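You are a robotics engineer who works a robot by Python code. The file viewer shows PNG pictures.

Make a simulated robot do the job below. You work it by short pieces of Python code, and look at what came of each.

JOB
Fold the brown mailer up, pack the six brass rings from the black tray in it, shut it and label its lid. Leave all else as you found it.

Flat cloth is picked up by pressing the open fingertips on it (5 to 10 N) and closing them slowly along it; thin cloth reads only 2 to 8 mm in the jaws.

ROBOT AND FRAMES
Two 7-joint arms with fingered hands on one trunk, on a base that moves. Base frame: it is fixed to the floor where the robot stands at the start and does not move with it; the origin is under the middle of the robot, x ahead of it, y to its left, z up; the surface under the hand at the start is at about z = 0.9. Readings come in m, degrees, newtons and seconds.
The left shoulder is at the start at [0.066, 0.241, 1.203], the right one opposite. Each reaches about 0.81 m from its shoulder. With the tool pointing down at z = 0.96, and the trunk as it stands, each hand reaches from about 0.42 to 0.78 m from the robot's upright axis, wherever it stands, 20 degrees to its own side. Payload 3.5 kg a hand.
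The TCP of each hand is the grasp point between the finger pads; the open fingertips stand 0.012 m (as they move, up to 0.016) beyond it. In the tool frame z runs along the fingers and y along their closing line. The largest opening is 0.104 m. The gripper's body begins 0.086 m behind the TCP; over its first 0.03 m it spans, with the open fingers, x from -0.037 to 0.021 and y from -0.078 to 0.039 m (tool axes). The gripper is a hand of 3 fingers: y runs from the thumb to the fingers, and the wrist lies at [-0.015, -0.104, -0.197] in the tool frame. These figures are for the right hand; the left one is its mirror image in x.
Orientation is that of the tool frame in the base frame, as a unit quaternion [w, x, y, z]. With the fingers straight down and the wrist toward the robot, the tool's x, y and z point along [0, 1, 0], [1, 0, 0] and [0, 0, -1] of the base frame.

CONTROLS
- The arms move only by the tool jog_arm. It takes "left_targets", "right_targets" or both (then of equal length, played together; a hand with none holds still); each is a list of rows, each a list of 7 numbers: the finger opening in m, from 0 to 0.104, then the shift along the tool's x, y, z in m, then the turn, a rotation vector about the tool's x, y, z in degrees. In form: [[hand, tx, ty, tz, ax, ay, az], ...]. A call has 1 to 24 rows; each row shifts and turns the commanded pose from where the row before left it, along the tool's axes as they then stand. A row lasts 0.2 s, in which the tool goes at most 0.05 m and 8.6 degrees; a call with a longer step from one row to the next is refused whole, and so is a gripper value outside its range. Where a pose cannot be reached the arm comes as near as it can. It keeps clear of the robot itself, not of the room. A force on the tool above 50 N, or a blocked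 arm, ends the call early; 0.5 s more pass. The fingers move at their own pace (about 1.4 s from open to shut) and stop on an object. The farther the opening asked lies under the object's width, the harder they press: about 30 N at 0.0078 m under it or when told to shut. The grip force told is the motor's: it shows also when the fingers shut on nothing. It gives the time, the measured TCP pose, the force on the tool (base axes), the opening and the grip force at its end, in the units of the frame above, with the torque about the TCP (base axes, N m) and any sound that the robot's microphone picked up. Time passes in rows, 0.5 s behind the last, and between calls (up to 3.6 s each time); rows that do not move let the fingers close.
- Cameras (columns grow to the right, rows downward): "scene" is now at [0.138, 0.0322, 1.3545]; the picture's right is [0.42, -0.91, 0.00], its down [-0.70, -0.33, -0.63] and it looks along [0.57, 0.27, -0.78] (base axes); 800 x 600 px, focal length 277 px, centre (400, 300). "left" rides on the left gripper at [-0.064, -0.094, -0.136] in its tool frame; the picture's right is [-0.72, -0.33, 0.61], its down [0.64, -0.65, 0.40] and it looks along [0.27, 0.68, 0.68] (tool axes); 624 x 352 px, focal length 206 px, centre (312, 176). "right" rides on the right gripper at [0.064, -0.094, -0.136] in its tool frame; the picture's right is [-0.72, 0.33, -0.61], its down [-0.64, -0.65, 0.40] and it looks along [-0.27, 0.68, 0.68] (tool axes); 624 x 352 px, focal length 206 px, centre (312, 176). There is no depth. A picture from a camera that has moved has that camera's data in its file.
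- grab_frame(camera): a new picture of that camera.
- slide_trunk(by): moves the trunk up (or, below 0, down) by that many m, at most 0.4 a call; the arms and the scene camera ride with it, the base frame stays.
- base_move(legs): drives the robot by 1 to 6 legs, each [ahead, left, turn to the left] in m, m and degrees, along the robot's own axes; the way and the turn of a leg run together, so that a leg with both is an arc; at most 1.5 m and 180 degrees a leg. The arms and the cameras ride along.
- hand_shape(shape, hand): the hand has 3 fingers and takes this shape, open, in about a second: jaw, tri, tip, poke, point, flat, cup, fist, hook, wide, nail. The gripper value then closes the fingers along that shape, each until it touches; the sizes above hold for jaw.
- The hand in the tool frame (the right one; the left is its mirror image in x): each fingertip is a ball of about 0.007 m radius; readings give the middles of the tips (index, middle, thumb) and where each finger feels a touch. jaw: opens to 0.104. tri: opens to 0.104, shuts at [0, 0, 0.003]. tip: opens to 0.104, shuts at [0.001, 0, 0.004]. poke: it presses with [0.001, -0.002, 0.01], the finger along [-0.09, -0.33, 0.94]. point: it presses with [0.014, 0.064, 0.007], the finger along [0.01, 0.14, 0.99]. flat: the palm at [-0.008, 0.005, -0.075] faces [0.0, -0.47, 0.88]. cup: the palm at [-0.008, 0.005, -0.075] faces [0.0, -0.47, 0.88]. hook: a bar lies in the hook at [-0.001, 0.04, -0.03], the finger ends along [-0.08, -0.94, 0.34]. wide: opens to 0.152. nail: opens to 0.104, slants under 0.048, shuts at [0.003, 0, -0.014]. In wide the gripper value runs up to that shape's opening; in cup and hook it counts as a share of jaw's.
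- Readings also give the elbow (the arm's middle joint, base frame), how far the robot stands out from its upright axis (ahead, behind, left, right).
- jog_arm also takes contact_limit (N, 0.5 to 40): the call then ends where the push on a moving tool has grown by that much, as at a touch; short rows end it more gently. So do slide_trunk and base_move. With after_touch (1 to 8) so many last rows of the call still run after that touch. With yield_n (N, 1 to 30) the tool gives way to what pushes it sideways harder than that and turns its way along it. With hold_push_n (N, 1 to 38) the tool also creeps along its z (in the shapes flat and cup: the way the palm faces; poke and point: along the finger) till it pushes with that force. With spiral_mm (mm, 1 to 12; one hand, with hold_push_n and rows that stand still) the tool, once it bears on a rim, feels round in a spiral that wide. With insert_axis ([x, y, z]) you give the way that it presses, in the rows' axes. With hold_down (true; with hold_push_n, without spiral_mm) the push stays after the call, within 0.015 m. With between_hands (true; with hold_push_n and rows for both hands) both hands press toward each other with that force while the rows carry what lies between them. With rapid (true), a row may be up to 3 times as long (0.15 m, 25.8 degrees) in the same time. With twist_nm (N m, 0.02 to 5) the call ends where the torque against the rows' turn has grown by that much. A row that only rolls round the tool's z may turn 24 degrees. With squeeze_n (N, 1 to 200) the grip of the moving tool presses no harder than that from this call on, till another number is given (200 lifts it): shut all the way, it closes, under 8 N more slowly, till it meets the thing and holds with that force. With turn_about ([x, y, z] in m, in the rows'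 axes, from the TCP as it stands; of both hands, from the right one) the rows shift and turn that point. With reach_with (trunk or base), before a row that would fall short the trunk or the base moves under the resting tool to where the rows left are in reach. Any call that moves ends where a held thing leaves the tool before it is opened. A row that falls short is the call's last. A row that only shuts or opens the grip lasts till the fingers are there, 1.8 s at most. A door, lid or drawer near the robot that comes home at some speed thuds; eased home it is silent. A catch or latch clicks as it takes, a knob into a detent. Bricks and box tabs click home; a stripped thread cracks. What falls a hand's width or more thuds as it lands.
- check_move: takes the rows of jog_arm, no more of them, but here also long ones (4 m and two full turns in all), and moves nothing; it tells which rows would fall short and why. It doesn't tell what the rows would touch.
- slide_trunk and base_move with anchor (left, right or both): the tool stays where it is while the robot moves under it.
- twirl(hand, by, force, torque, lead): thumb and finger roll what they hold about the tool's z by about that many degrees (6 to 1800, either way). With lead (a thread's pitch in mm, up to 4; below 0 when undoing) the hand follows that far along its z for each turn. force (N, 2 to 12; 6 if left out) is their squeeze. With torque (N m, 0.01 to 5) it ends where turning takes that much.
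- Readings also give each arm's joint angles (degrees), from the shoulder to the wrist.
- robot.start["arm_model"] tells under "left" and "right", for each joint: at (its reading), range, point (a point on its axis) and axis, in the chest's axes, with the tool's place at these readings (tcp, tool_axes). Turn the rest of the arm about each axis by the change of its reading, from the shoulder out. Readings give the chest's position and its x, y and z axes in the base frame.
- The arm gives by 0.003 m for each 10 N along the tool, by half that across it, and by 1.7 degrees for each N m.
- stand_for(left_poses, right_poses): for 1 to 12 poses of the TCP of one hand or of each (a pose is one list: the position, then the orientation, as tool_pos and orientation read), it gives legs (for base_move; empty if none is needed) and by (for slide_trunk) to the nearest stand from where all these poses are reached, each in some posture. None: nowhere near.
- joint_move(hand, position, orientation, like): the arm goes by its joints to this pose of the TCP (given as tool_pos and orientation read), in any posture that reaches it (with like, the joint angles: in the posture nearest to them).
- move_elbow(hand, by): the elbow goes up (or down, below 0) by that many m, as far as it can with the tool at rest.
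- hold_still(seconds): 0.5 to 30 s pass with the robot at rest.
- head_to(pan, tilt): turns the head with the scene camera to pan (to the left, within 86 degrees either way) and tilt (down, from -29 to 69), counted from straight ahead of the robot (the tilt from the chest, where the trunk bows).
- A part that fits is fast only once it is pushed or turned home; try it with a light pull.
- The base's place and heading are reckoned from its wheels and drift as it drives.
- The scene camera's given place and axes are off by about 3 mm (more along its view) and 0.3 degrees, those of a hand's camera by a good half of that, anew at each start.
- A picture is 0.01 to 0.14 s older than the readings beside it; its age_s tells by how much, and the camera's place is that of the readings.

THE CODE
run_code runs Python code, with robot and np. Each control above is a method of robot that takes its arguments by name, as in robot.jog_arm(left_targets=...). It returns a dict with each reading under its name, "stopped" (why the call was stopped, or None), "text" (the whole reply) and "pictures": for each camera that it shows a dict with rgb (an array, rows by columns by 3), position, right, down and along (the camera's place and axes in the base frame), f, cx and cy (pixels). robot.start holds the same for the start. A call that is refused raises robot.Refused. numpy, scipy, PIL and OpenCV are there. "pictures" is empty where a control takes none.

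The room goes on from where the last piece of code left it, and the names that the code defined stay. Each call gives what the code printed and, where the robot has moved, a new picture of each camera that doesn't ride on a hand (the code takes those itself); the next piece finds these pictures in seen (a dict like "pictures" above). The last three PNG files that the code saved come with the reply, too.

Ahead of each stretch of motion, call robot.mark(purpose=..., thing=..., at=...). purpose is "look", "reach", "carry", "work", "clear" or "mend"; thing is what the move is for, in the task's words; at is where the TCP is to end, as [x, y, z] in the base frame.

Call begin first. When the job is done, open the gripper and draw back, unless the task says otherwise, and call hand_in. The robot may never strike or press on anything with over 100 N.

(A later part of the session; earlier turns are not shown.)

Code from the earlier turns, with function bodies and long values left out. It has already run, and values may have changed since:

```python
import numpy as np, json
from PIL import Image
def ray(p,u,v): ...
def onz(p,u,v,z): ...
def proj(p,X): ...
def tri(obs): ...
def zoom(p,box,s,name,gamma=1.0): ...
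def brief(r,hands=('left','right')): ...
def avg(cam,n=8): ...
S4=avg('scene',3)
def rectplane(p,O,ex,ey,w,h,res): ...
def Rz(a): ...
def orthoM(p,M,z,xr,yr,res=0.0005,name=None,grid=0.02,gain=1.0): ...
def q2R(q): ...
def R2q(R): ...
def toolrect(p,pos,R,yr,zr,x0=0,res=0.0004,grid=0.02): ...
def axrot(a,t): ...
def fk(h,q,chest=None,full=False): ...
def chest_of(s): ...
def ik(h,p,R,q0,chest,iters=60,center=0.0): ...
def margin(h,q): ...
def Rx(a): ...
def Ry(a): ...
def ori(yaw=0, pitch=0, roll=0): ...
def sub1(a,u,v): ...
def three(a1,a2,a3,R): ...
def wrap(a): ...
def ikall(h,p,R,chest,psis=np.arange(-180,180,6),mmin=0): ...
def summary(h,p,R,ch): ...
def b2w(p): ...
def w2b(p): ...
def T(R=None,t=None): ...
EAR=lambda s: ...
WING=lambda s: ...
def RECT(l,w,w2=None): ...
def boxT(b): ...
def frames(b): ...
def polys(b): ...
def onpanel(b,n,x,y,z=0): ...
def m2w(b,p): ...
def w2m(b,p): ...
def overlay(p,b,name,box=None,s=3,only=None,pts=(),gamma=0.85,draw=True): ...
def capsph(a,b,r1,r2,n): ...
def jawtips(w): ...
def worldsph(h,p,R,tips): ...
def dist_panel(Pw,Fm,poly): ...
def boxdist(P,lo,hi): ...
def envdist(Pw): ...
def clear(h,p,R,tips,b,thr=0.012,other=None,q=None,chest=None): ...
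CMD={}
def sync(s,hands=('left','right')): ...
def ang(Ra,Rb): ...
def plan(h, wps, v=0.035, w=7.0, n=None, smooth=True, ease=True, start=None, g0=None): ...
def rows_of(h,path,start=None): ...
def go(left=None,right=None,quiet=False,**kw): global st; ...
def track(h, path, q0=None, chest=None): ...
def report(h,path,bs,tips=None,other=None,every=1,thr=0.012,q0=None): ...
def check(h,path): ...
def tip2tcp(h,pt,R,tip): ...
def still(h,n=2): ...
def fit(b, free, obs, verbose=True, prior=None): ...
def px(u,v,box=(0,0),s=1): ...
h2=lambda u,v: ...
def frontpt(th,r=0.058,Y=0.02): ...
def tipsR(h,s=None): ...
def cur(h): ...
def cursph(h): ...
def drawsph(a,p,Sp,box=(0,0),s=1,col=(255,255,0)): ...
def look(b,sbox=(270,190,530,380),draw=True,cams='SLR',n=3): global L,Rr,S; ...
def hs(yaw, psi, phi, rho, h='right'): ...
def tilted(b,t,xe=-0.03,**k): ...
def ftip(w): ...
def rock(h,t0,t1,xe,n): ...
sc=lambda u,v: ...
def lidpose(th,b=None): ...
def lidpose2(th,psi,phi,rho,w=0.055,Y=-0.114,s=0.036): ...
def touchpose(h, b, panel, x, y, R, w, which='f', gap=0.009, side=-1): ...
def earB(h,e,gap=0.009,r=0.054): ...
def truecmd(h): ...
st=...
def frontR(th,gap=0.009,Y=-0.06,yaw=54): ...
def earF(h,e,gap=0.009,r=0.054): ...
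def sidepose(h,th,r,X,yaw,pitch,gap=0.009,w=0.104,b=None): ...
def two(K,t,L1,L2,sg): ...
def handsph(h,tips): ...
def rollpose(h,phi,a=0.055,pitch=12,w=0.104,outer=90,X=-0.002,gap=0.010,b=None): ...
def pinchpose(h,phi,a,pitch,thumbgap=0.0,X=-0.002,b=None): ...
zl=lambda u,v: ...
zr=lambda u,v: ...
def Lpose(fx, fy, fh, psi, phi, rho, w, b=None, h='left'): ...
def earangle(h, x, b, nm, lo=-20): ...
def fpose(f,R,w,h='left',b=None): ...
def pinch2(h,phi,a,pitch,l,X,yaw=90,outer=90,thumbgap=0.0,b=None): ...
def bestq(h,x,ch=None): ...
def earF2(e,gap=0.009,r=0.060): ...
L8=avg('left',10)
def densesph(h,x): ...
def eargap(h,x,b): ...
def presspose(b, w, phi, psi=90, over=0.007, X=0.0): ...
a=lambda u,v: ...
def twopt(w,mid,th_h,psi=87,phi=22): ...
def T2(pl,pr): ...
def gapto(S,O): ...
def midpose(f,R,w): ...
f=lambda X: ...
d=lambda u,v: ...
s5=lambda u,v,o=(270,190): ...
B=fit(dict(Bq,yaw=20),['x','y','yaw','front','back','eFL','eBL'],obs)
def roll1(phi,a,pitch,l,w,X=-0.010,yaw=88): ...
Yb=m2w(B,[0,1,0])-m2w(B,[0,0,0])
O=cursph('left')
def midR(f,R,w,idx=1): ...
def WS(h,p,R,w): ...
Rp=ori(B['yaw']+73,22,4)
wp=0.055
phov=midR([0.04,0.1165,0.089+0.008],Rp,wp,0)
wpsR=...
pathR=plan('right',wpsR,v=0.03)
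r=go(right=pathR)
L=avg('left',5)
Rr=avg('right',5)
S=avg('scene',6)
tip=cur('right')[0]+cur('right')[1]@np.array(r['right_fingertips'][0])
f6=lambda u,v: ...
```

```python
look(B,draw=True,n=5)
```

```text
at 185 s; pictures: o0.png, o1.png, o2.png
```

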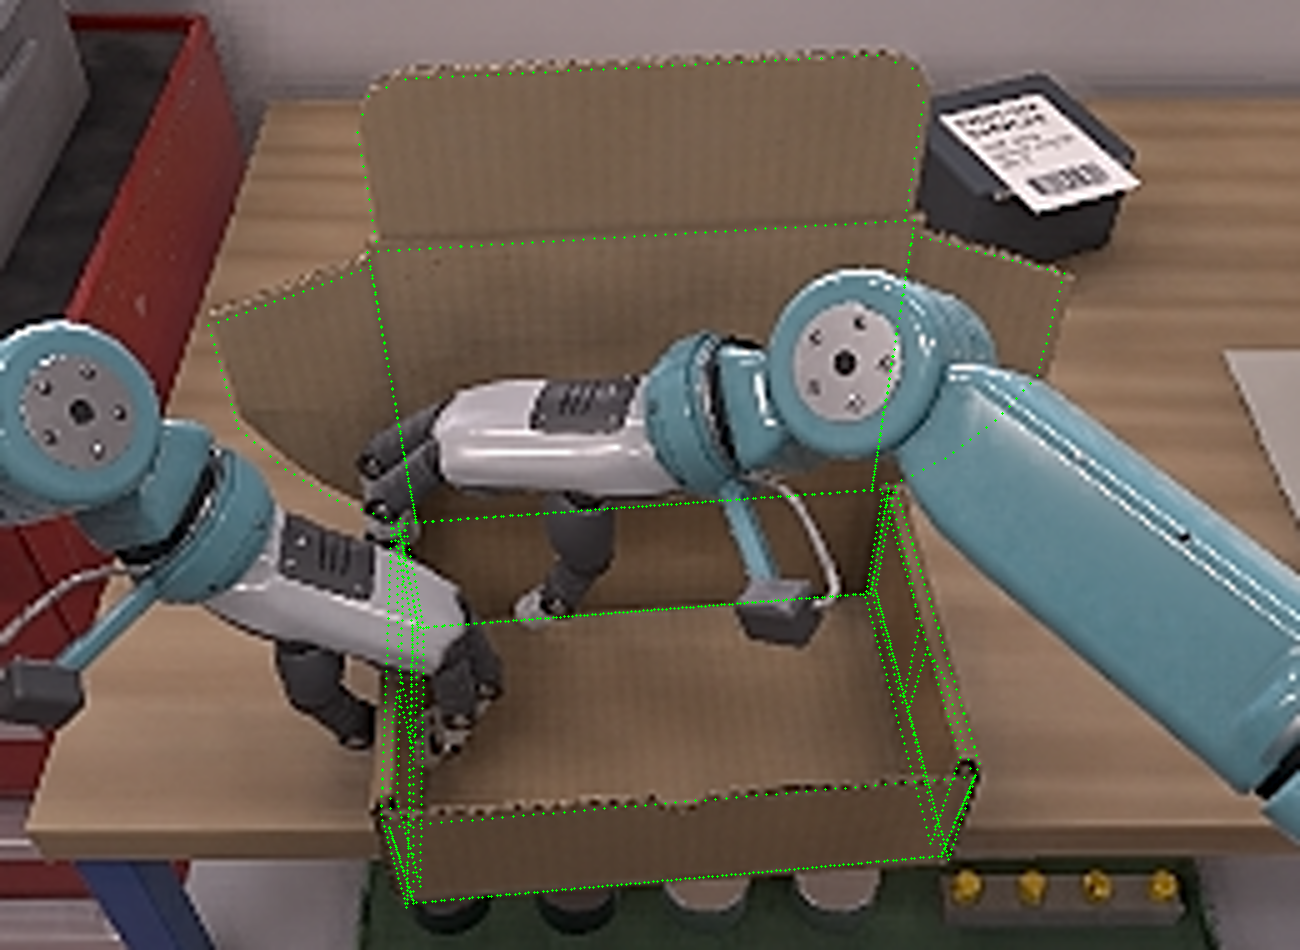

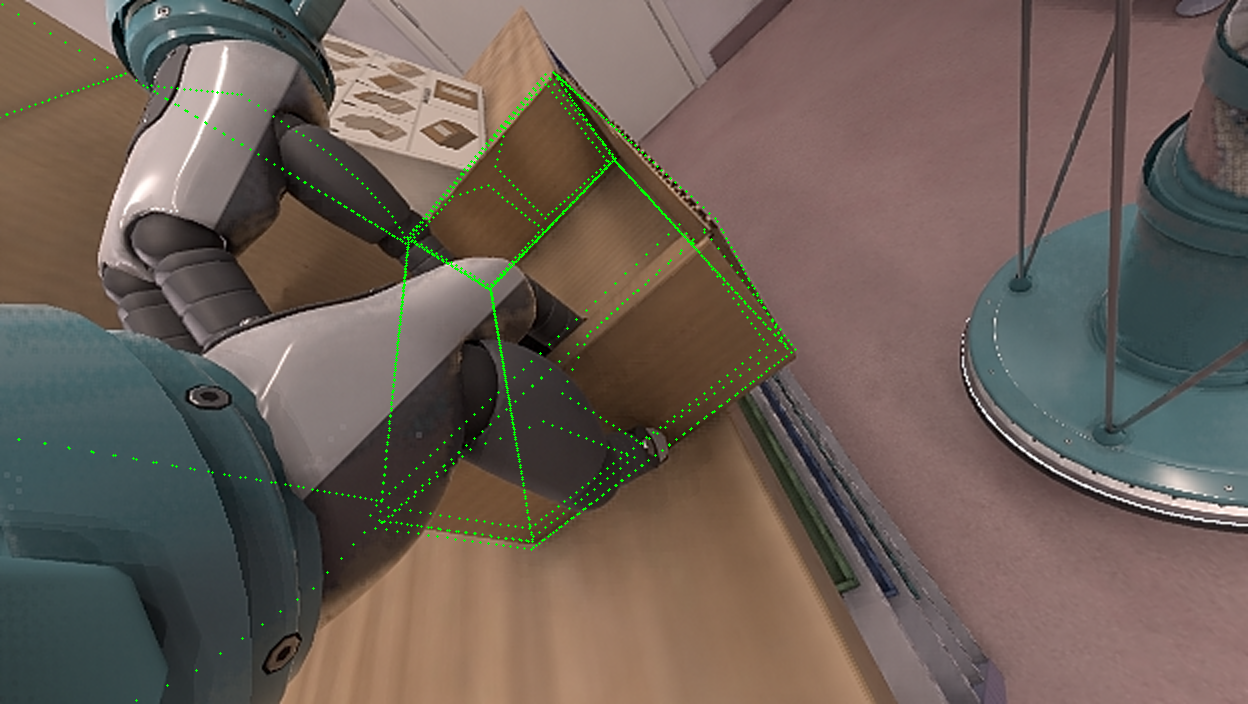

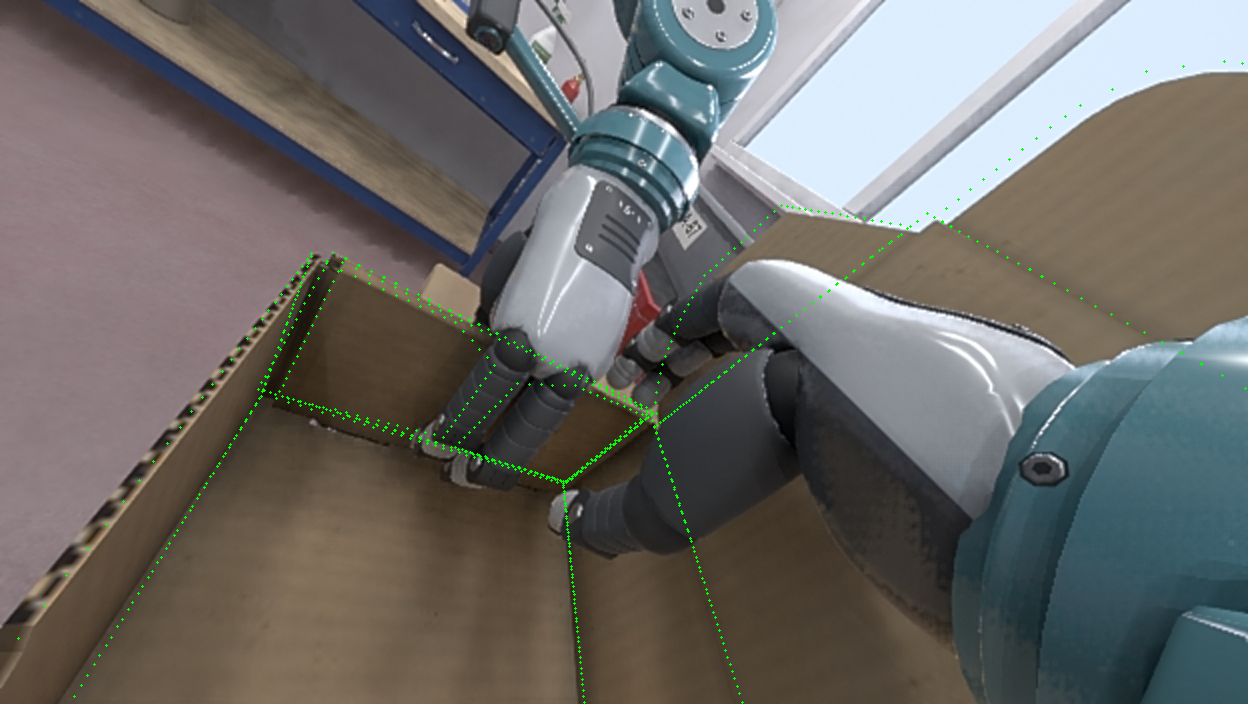

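```python
Rr=avg('right',10)
zoom(Rr,(120,180,230,245),11,'z0.png',0.55)
zoom(Rr,(220,160,340,260),10,'z1.png',0.55)
zoom(Rr,(140,110,260,190),10,'z2.png',0.6)
```

```text
at 185 s; pictures: z0.png, z1.png, z2.png
```

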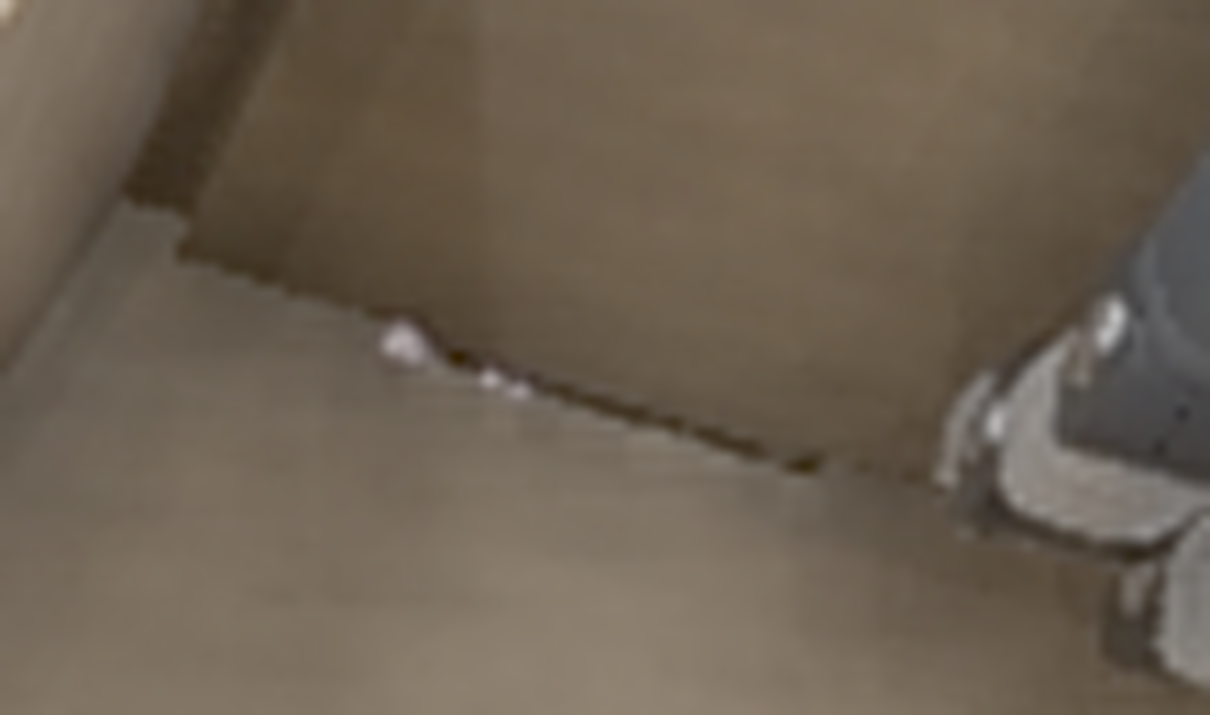

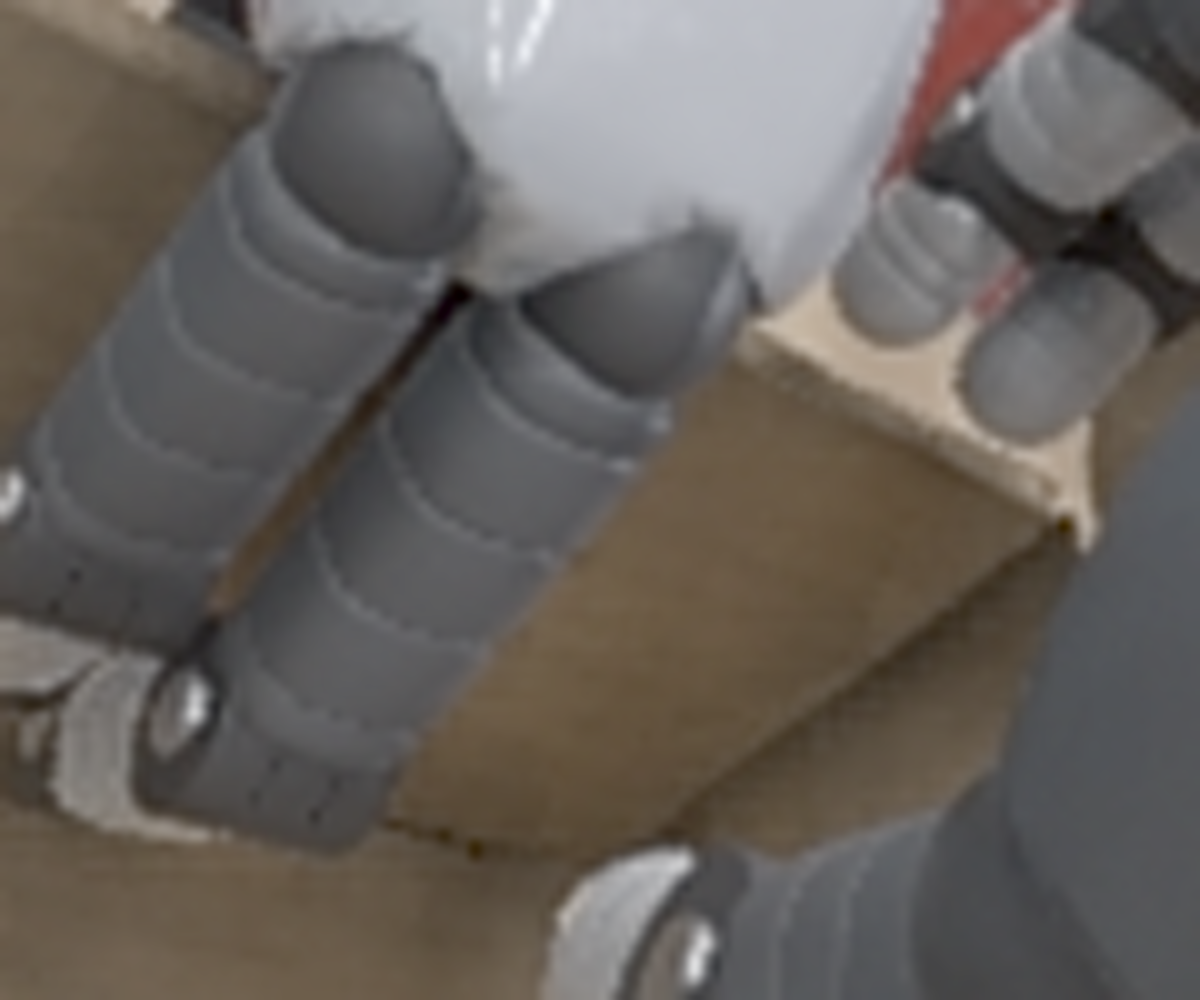

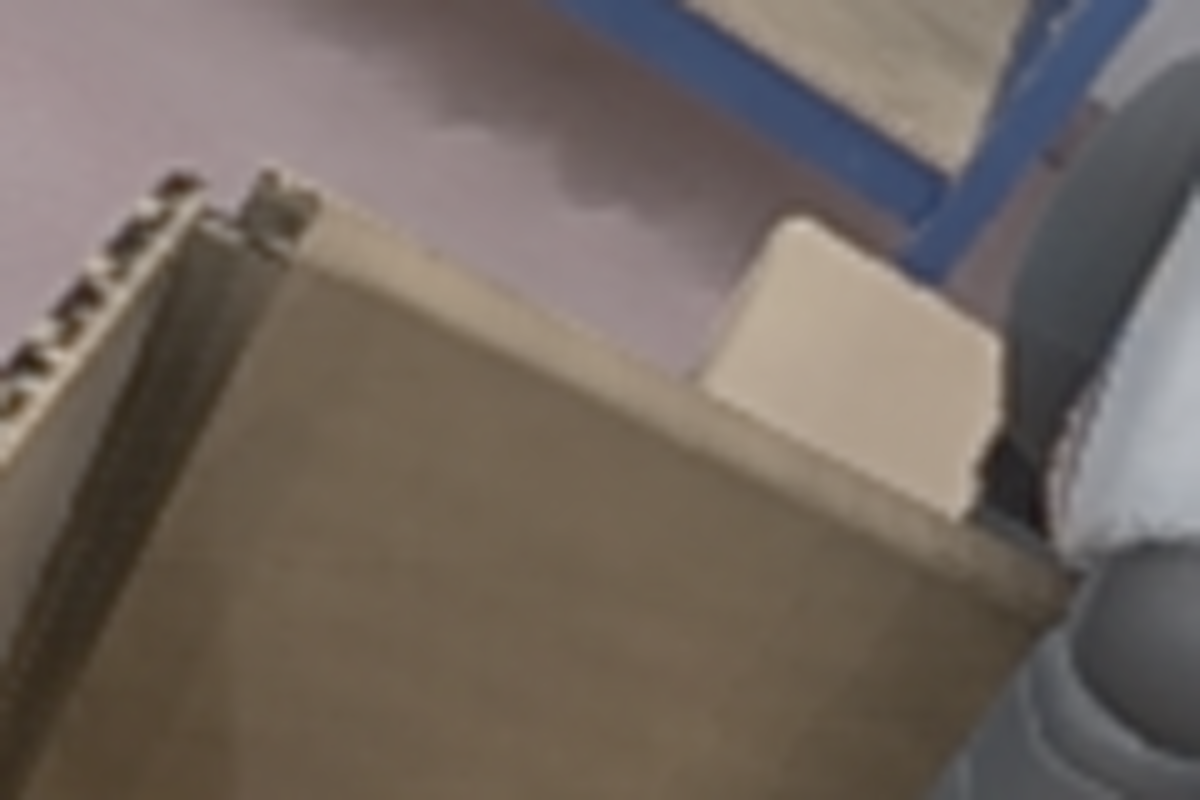

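```python
ptsI=[(140+295/10,110+265/10),(140+1030/10,110+615/10),(220+740/10,160+360/10),(220+1045/10,160+505/10)]
ptsO=[(140+320/10,110+195/10),(140+1080/10,110+575/10),(220+765/10,160+325/10),(220+1065/10,160+485/10)]
for z in [0.978,0.980,0.982]:
    print(z,'in ',[np.round(w2m(B,onz(Rr,*uv,z))[:2],4) for uv in ptsI])
    print(z,'out',[np.round(w2m(B,onz(Rr,*uv,z))[:2],4) for uv in ptsO])
print([np.round(w2m(B,onz(Rr,*uv,0.903))[:2],4) for uv in [(120+180/11,180+255/11),(120+385/11,180+350/11),(120+815/11,180+470/11),(220+475/10,160+852/10)]])
print(np.round(w2m(B,Rr['position']),4))
```

```text
0.978 in  [array([-0.0755,  0.1143]), array([-0.0208,  0.1141]), array([0.0337, 0.1136]), array([0.0767, 0.1134])]
0.978 out [array([-0.0764,  0.123 ]), array([-0.0165,  0.1224]), array([0.0382, 0.1207]), array([0.0817, 0.1184])]
0.98 in  [array([-0.0754,  0.1116]), array([-0.0218,  0.1114]), array([0.0316, 0.1109]), array([0.0738, 0.1107])]
0.98 out [array([-0.0763,  0.1201]), array([-0.0176,  0.1195]), array([0.036 , 0.1178]), array([0.0787, 0.1156])]
0.982 in  [array([-0.0754,  0.1088]), array([-0.0228,  0.1086]), array([0.0295, 0.1081]), array([0.0708, 0.108 ])]
0.982 out [array([-0.0763,  0.1172]), array([-0.0187,  0.1166]), array([0.0338, 0.115 ]), array([0.0756, 0.1127])]
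[array([-0.0728,  0.1141]), array([-0.0584,  0.1109]), array([-0.0264,  0.1109]), array([0.0553, 0.1084])]
[-0.073  -0.0237  0.1789]
at 185 s; pictures: none, as the robot has not moved
```

```python
robot.mark(purpose='work',thing='brown mailer (left ledge)',at=list(map(float,phov-0.003*Yb+[0,0,-0.012])))
r=go(left=still('left',1),squeeze_n=8); print(r.get('heard'))
pc=CMD['right'][0]
pathR=[(pc-0.003*Yb+[0,0,-0.002],Rp,wp),(pc-0.003*Yb+[0,0,-0.007],Rp,wp),(pc-0.003*Yb+[0,0,-0.012],Rp,wp),(pc-0.003*Yb+[0,0,-0.017],Rp,wp)]
r=go(right=pathR,contact_limit=5); print(r.get('heard'))
p,R=cur('right')
for t in r['right_fingertips']: print('tip',np.round(w2m(B,p+R@np.array(t)),4))
for t in r.get('right_touch') or []:
    if t is not None: print('touch',np.round(w2m(B,p+R@np.array(t)),4))
```

```text
t 186.4 stopped None
  left [0.3979, 0.2383, 0.9217] [0.009, 0.984, 0.18, -0.007] F [0.2, 0.5, 0.7] w 0.0127 gf 8.3 q [86.3, 33.1, -115.9, 80.6, -51.4, 34.2, 116.7] elb [0.1647, 0.4566, 1.2575]
   left_mean force : [-0.16, -0.03, 0.12]
   left_touch : [[-0.0052, 0.0065, 0.0032], [0.0113, 0.0061, 0.0022], [0.0001, -0.0038, 0.0021]]
   right_mean force : [0.02, 0.08, -0.1]
   left joints allow a turn about the tool's z of : [80.0, -20.0]
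   stops so far : 1, the hardest at 50 N
   err mm left [ 0.9 -0.8 -0.3] 0.9
None
t 187.9 stopped stopped in row 4 (right hand): the force on the tool changed by as much as was asked; the commanded pose now lies on the row's line, as far along as the tool got
  right [0.4542, 0.2179, 0.9781] [-0.014, 0.006, 0.982, 0.19] F [-0.2, 0.4, 1.4] w 0.0553 gf 0.1 q [50.5, 8.2, -50.0, 68.0, 78.2, -50.2, -45.5] elb [0.3027, -0.1736, 1.1117]
   left_touch : [[-0.0053, 0.006, 0.0039], [0.0105, 0.0067, 0.0025], [-0.0003, -0.0022, 0.0022]]
   right_touch : [[0.0061, 0.0328, 0.009], None, None]
   right joints allow a turn about the tool's z of : [100.0, -40.0]
   heard : click, click
   stops so far : 1, the hardest at 50 N
   stopped in row 4 (right hand) : the force on the tool changed by as much as was asked; the commanded pose now lies on the row's line, as far along as the tool got
   err mm right [0. 0. 0.] 0.0
click, click
tip [0.0412 0.1147 0.0876]
tip [0.0571 0.1072 0.0878]
tip [0.0234 0.0517 0.0621]
touch [0.0411 0.1144 0.0822]
at 188 s; pictures: scene
```

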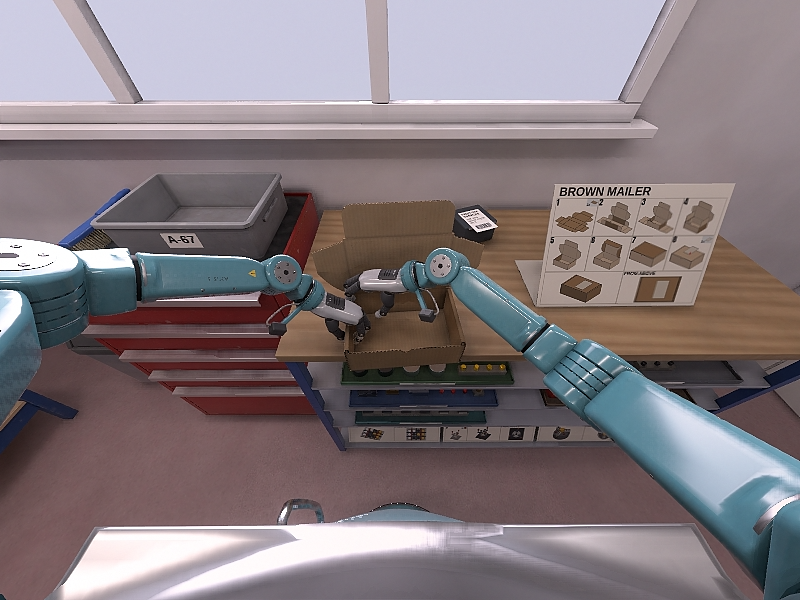

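```python
B.update(lL=90,iL=90)
L=avg('left',5);S=avg('scene',5)
zoom(L,(0,0,624,352),2,'z0.png',0.8)
zoom(S,(500,100,800,500),3,'z1.png',0.8)
for uv in [(710,70),(810,0),(640,140),(700,88)]:
    print(uv,np.round(w2b(onz(L,uv[0]/2,uv[1]/2,0.0)),3))
import os
print(sorted(os.listdir('.'))[:80])
print([ (k,np.round(w2b(globals()[k]['position']),2), np.round(globals()[k]['along'],2)) for k in ['S0','S1','S2','S3','S4','S5','L0','R0','L1','R1','L8'] if isinstance(globals()[k],dict) and 'position' in globals()[k]])
```

```text
(710, 70) [-0.498 -2.369  0.   ]
(810, 0) [-0.946 -2.185  0.   ]
(640, 140) [-0.03  -2.343  0.   ]
(700, 88) [-0.406 -2.301  0.   ]
['.link', '.mark', '.new', '.shown', 'ledge_pressed.png', 'left0.png', 'now.json', 'o0.png', 'o1.png', 'o2.png', 'pics', 'printed.txt', 'right0.png', 's0.png', 's1.png', 's3.png', 'z0.png', 'z1.png', 'z2.png', 'z3.png']
[('S0', array([-0.27, -0.31,  1.35]), array([ 0.57,  0.27, -0.78])), ('S1', array([-0.28, -0.38,  1.37]), array([ 0.68, -0.31, -0.67])), ('S2', array([-0.29, -0.37,  1.37]), array([ 0.68, -0.31, -0.67])), ('S3', array([-0.32, -0.24,  1.39]), array([ 0.1 ,  0.9 , -0.42])), ('S4', array([-0.36, -0.41,  1.4 ]), array([ 0.08, -0.92, -0.37])), ('S5', array([-0.3 , -0.29,  1.36]), array([ 0.65,  0.17, -0.74])), ('L0', array([-0.03, -0.07,  1.25]), array([ 0.68,  0.27, -0.68])), ('L1', array([-0.15, -0.24,  1.08]), array([ 0.8 , -0.47, -0.37])), ('R1', array([ 0.04, -0.23,  1.2 ]), array([ 0.73, -0.08, -0.68])), ('L8', array([0.03, 0.01, 1.05]), array([ 0.43, -0.73, -0.53]))]
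at 188 s; pictures: z0.png, z1.png
```

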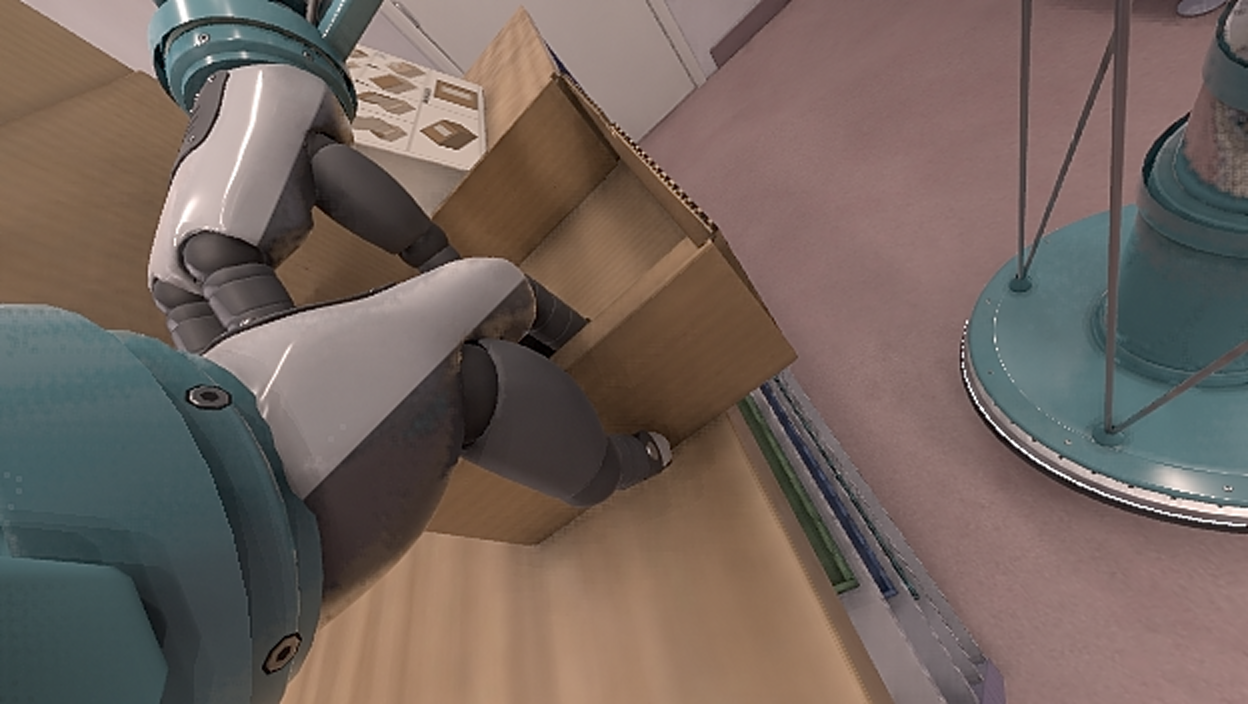

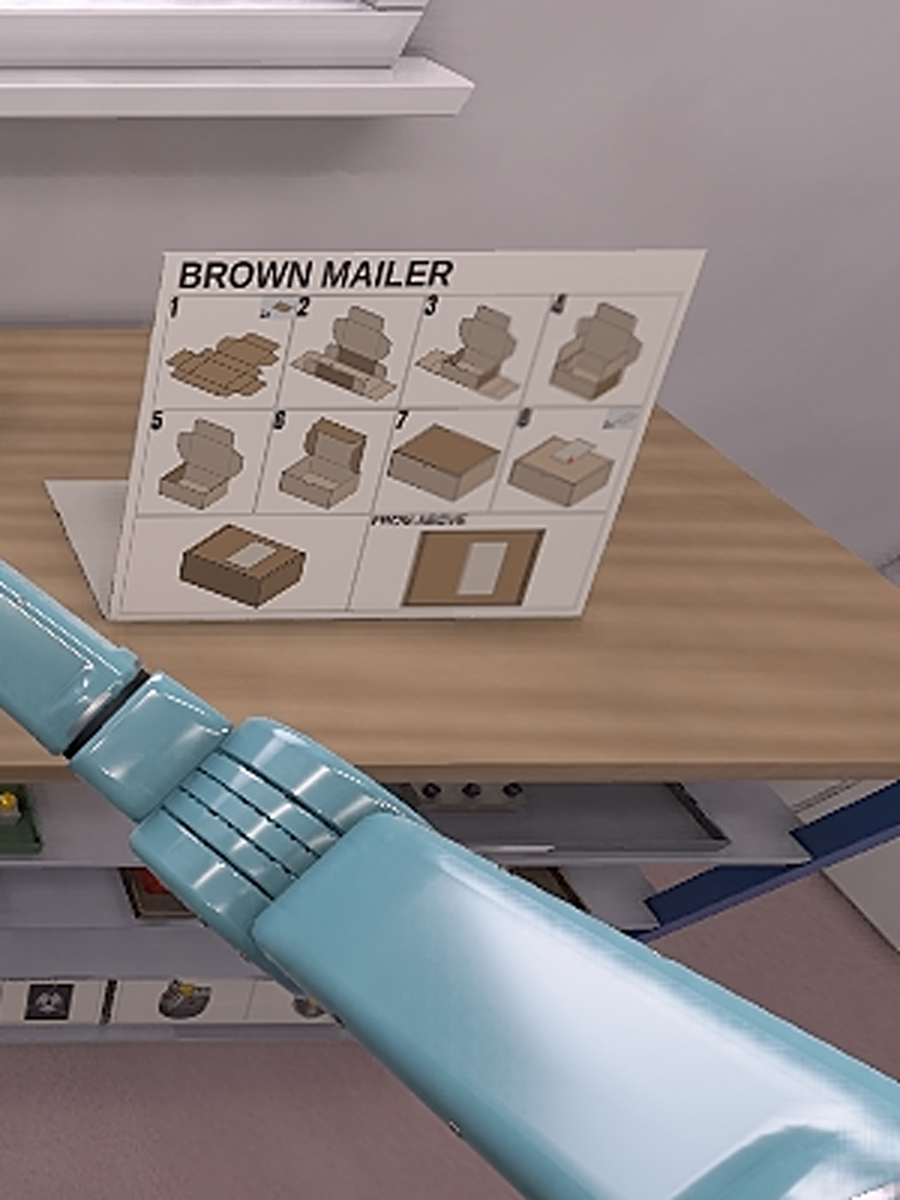

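```python
zoom(S4,(0,0,800,600),1.6,'z0.png',0.8)
zoom(L8,(0,0,624,352),2,'z1.png',0.8)
print(os.listdir('pics')[:10], len(os.listdir('pics')))
u=np.array(proj(L8,b2w([0.5,-0.9,0.91]))).ravel(); print(u)
zoom(L8,(int(u[0])-40,max(0,int(u[1])-30),int(u[0])+40,int(u[1])+30),14,'z2.png',0.7)
```

```text
['738_right.png', '813_left.json', '321_left.json', '459_right.png', '001_scene.png', '371_right.json', '576_scene.json', '178_left.png', '544_left.json', '090_scene.png'] 1656
[210.59415014 156.31357519]
at 188 s; pictures: z0.png, z1.png, z2.png
```

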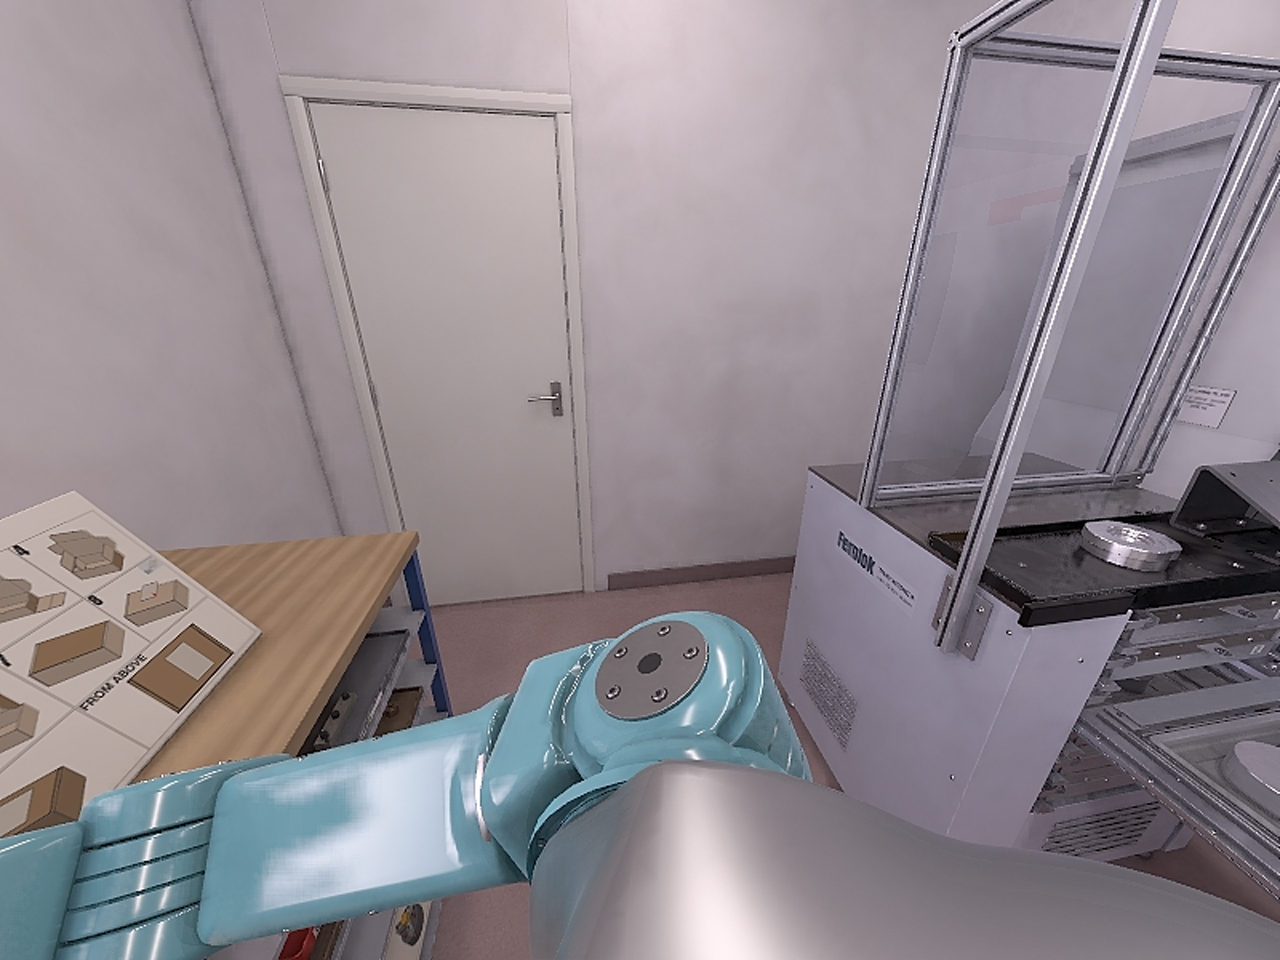

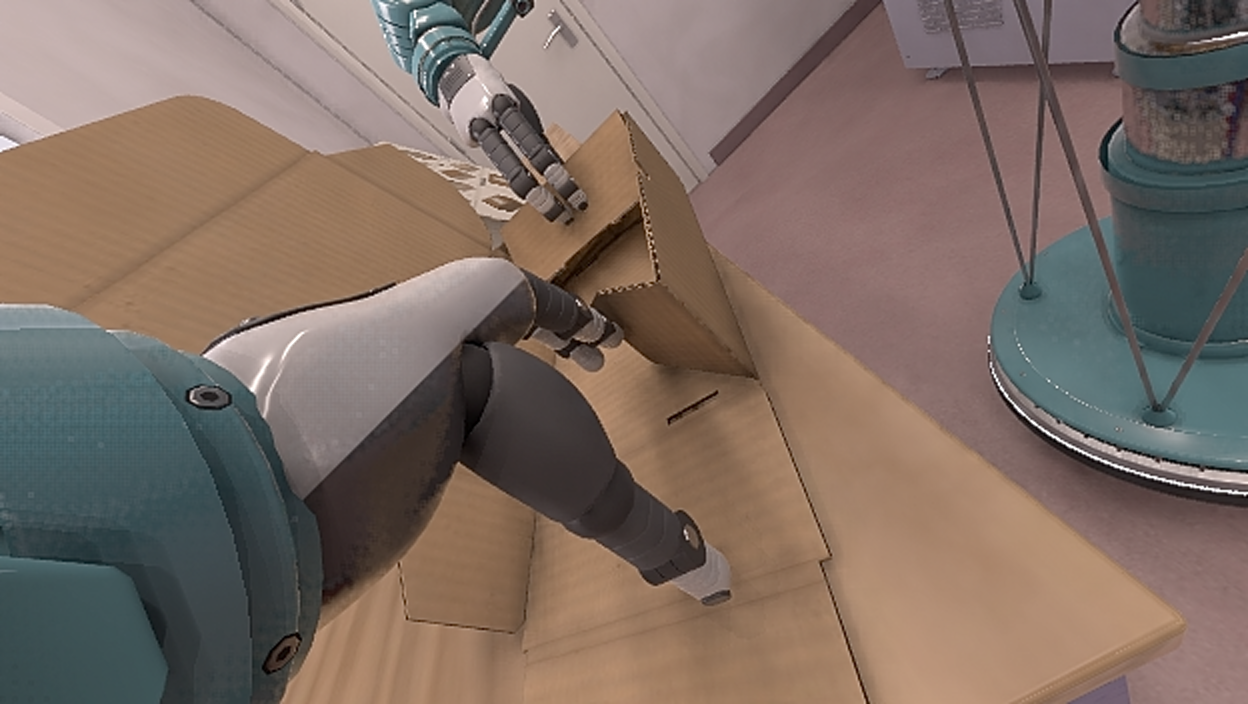

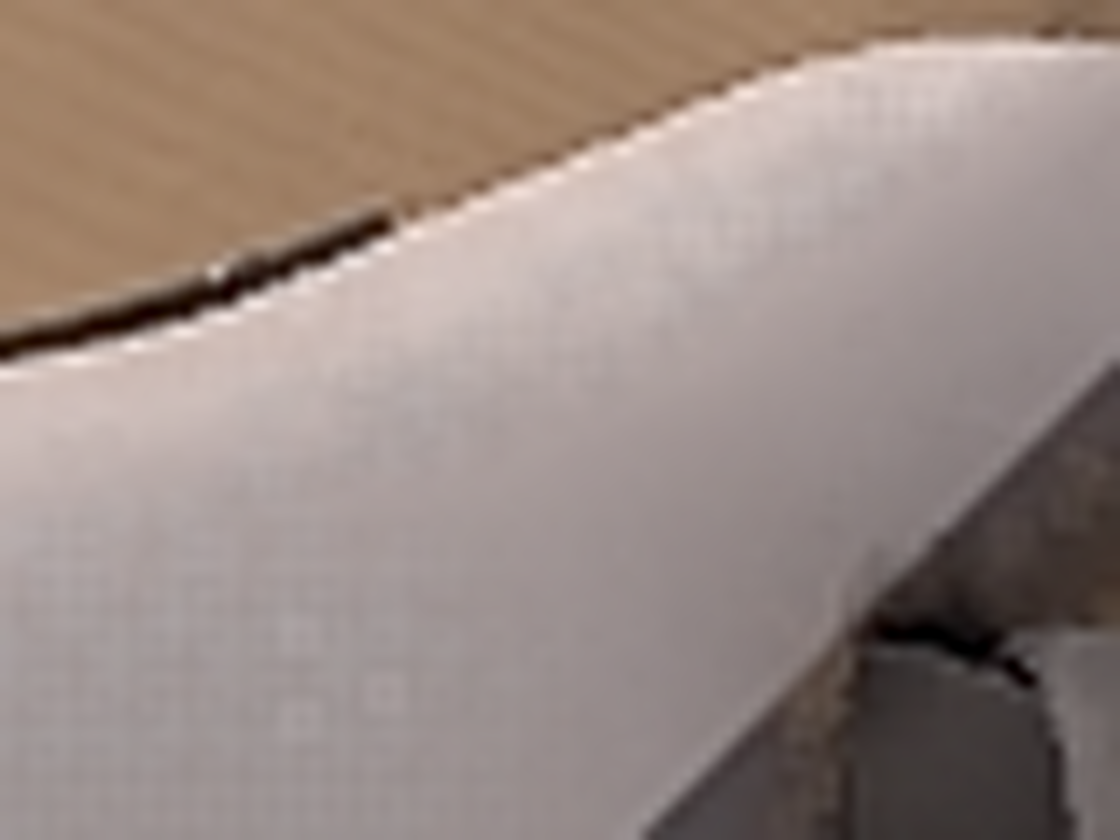

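```python
fs=sorted(f for f in os.listdir('pics') if f.endswith('.json'))
j=json.load(open('pics/'+fs[100])); print(fs[100],j)
for uv in [(780,690),(960,850),(1180,845),(430,605),(795,570)]:
    print(uv,np.round(w2b(onz(S4,uv[0]/1.6,uv[1]/1.6,0.05 if uv[0]>700 and uv[1]>600 else 0)),3))
```

```text
116_left.json {'position': [0.2565, 0.1403, 1.1481], 'right': [-0.258, -0.7354, -0.6265], 'down': [-0.665, 0.6056, -0.437], 'along': [0.7008, 0.3039, -0.6454], 'f': 206.3, 'cx': 312.0, 'cy': 176.0, 'age_s': 0.022}
(780, 690) [-1.094 -1.546  0.05 ]
(960, 850) [-1.324 -0.978  0.05 ]
(1180, 845) [-1.913 -0.887  0.05 ]
(430, 605) [ 0.353 -2.37   0.   ]
(795, 570) [-1.584 -2.347  0.   ]
at 188 s; pictures: none, as the robot has not moved
```

```python
def loadpic(f):
    j=json.load(open('pics/'+f))
    p={k:(np.array(v) if isinstance(v,list) else v) for k,v in j.items()}
    p['rgb']=np.array(Image.open('pics/'+f[:-5]+'.png').convert('RGB'))
    return p
def card_hides(cb,tb):
    # cb,tb bench coords
    n=np.array([0.261,0,-0.153]); p0=np.array([0.145,0,0.9])
    d=tb-cb; t=((p0-cb)@n)/(d@n)
    if t<0 or t>1: return False
    x=cb+t*d
    return -1.075<x[1]<-0.655 and x[2]<1.162
out=[]
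for f in fs:
    j=json.load(open('pics/'+f))
    if 'position' not in j: continue
    p={k:(np.array(v) if isinstance(v,list) else v) for k,v in j.items()}
    cb=w2b(p['position']); nvis=0
    for tb in [[0.5,-0.87,0.91],[0.5,-0.92,0.91],[0.5,-0.98,0.91],[0.44,-0.9,0.91],[0.44,-1.0,0.91],[0.5,-1.05,0.91]]:
        tb=np.array(tb); d=b2w(tb)-p['position']; zc=d@p['along']
        if zc<=0: continue
        u=p['cx']+p['f']*(d@p['right'])/zc; v=p['cy']+p['f']*(d@p['down'])/zc
        if 0<u<2*p['cx'] and 0<v<2*p['cy'] and not card_hides(cb,tb): nvis+=1
    if nvis>=2: out.append((f,nvis,tuple(np.round(cb,2))))
last=None; keep=[]
for o_ in out:
    if (o_[0][4:],o_[2])!=last: keep.append(o_)
    last=(o_[0][4:],o_[2])
seenk=set(); k2=[]
for o_ in keep:
    if o_[2] in seenk: continue
    seenk.add(o_[2]); k2.append(o_)
print(len(k2)); 
tiles=[]
for o_ in k2:
    p=loadpic(o_[0]); u=np.array(proj(p,b2w([0.48,-0.93,0.91]))).ravel()
    im=Image.fromarray(p['rgb']).crop((int(u[0])-35,int(u[1])-25,int(u[0])+35,int(u[1])+25)).resize((210,150),Image.BICUBIC)
    tiles.append(im); print(o_[0],o_[1],[float(x) for x in o_[2]],end=' | ')
Wd=6; M_=Image.new('RGB',(210*Wd,150*((len(tiles)+Wd-1)//Wd)))
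for i,t_ in enumerate(tiles): M_.paste(t_,(210*(i%Wd),150*(i//Wd)))
M_.save('z0.png')
```

```text
25
000_right.json 5 [0.07, -0.38, 1.2] | 060_right.json 6 [0.04, -0.23, 1.2] | 081_left.json 6 [-0.16, -0.18, 1.01] | 093_left.json 5 [-0.18, -0.22, 0.99] | 255_left.json 6 [-0.03, -0.13, 1.05] | 268_left.json 6 [-0.02, -0.13, 1.05] | 306_left.json 6 [-0.03, -0.12, 1.05] | 319_left.json 6 [-0.02, -0.12, 1.05] | 403_left.json 6 [-0.15, -0.04, 1.12] | 418_left.json 6 [-0.1, 0.0, 1.06] | 445_left.json 6 [-0.04, 0.07, 1.05] | 456_left.json 6 [0.03, 0.01, 1.05] | 477_left.json 6 [0.08, -0.08, 1.1] | 488_left.json 6 [0.03, -0.13, 1.1] | 499_left.json 6 [0.04, -0.02, 1.1] | 512_left.json 6 [0.03, -0.02, 1.08] | 548_left.json 6 [0.04, -0.02, 1.07] | 635_left.json 4 [-0.15, -0.24, 1.08] | 660_left.json 4 [-0.15, -0.23, 1.05] | 730_left.json 4 [-0.15, -0.23, 1.06] | 759_left.json 6 [-0.29, -0.06, 0.84] | 801_left.json 6 [-0.08, 0.01, 1.07] | 813_left.json 6 [-0.04, -0.09, 1.08] | 870_left.json 6 [-0.04, -0.08, 1.05] | 892_left.json 6 [-0.04, -0.09, 1.06] |
at 188 s; pictures: z0.png
```

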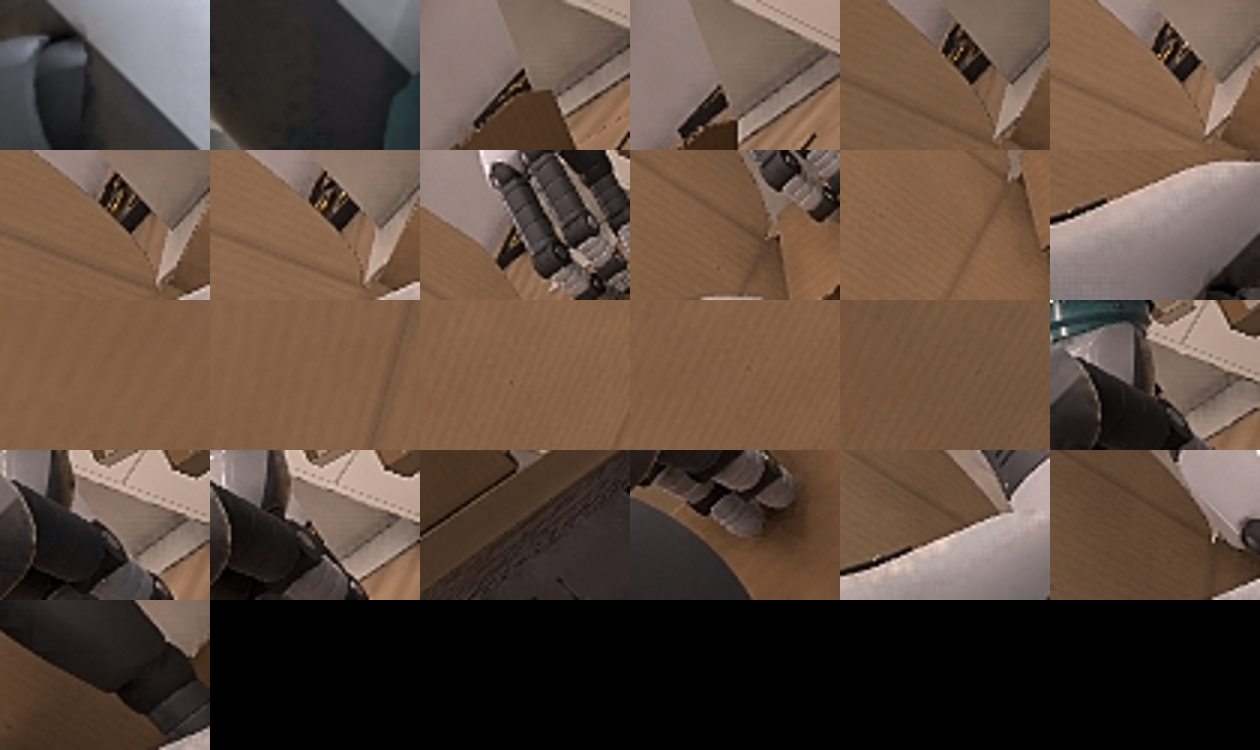

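```python
from PIL import ImageDraw
def group(f):
    j0=json.load(open('pics/'+f)); ims=[]
    for g in fs:
        if g[4:]==f[4:]:
            j=json.load(open('pics/'+g))
            if 'position' in j and np.allclose(j['position'],j0['position'],atol=1e-4): ims.append(loadpic(g)['rgb'].astype(float))
    p=loadpic(f); p['rgb']=np.mean(ims,0).astype(np.uint8); print(f,len(ims)); return p
for nm,f in zip(['z0.png','z1.png','z2.png'],['306_left.json','081_left.json','268_left.json']):
    p=group(f); u=np.array(proj(p,b2w([0.42,-0.85,0.95]))).ravel()
    x0,y0=int(u[0])-55,int(u[1])-45; s=11
    im=Image.fromarray((255*(p['rgb']/255.)**0.7).astype(np.uint8)).crop((x0,y0,x0+110,y0+90)).resize((110*s,90*s),Image.BICUBIC)
    d=ImageDraw.Draw(im)
    for X in [0.3,0.4,0.5,0.6]:
        for Y in [-0.7,-0.85,-1.0,-1.2]:
            uu=np.array(proj(p,b2w([X,Y,0.9]))).ravel(); a,b_=(uu[0]-x0)*s,(uu[1]-y0)*s
            d.ellipse((a-2,b_-2,a+2,b_+2),fill=(0,255,0))
            if Y in(-0.7,-1.2): d.text((a+3,b_),f'{X},{Y}',fill=(0,255,0))
    for P_ in [[0.145,-0.655,0.9],[0.298,-0.658,1.161]]:
        pass
    for t in np.linspace(0,1,30):
        uu=np.array(proj(p,b2w(np.array([0.145,-0.659,0.9])*(1-t)+t*np.array([0.298,-0.658,1.161])))).ravel(); a,b_=(uu[0]-x0)*s,(uu[1]-y0)*s
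        d.ellipse((a-2,b_-2,a+2,b_+2),fill=(255,0,0))
    im.save(nm)
```

```text
306_left.json 3
081_left.json 3
268_left.json 3
at 188 s; pictures: z0.png, z1.png, z2.png
```

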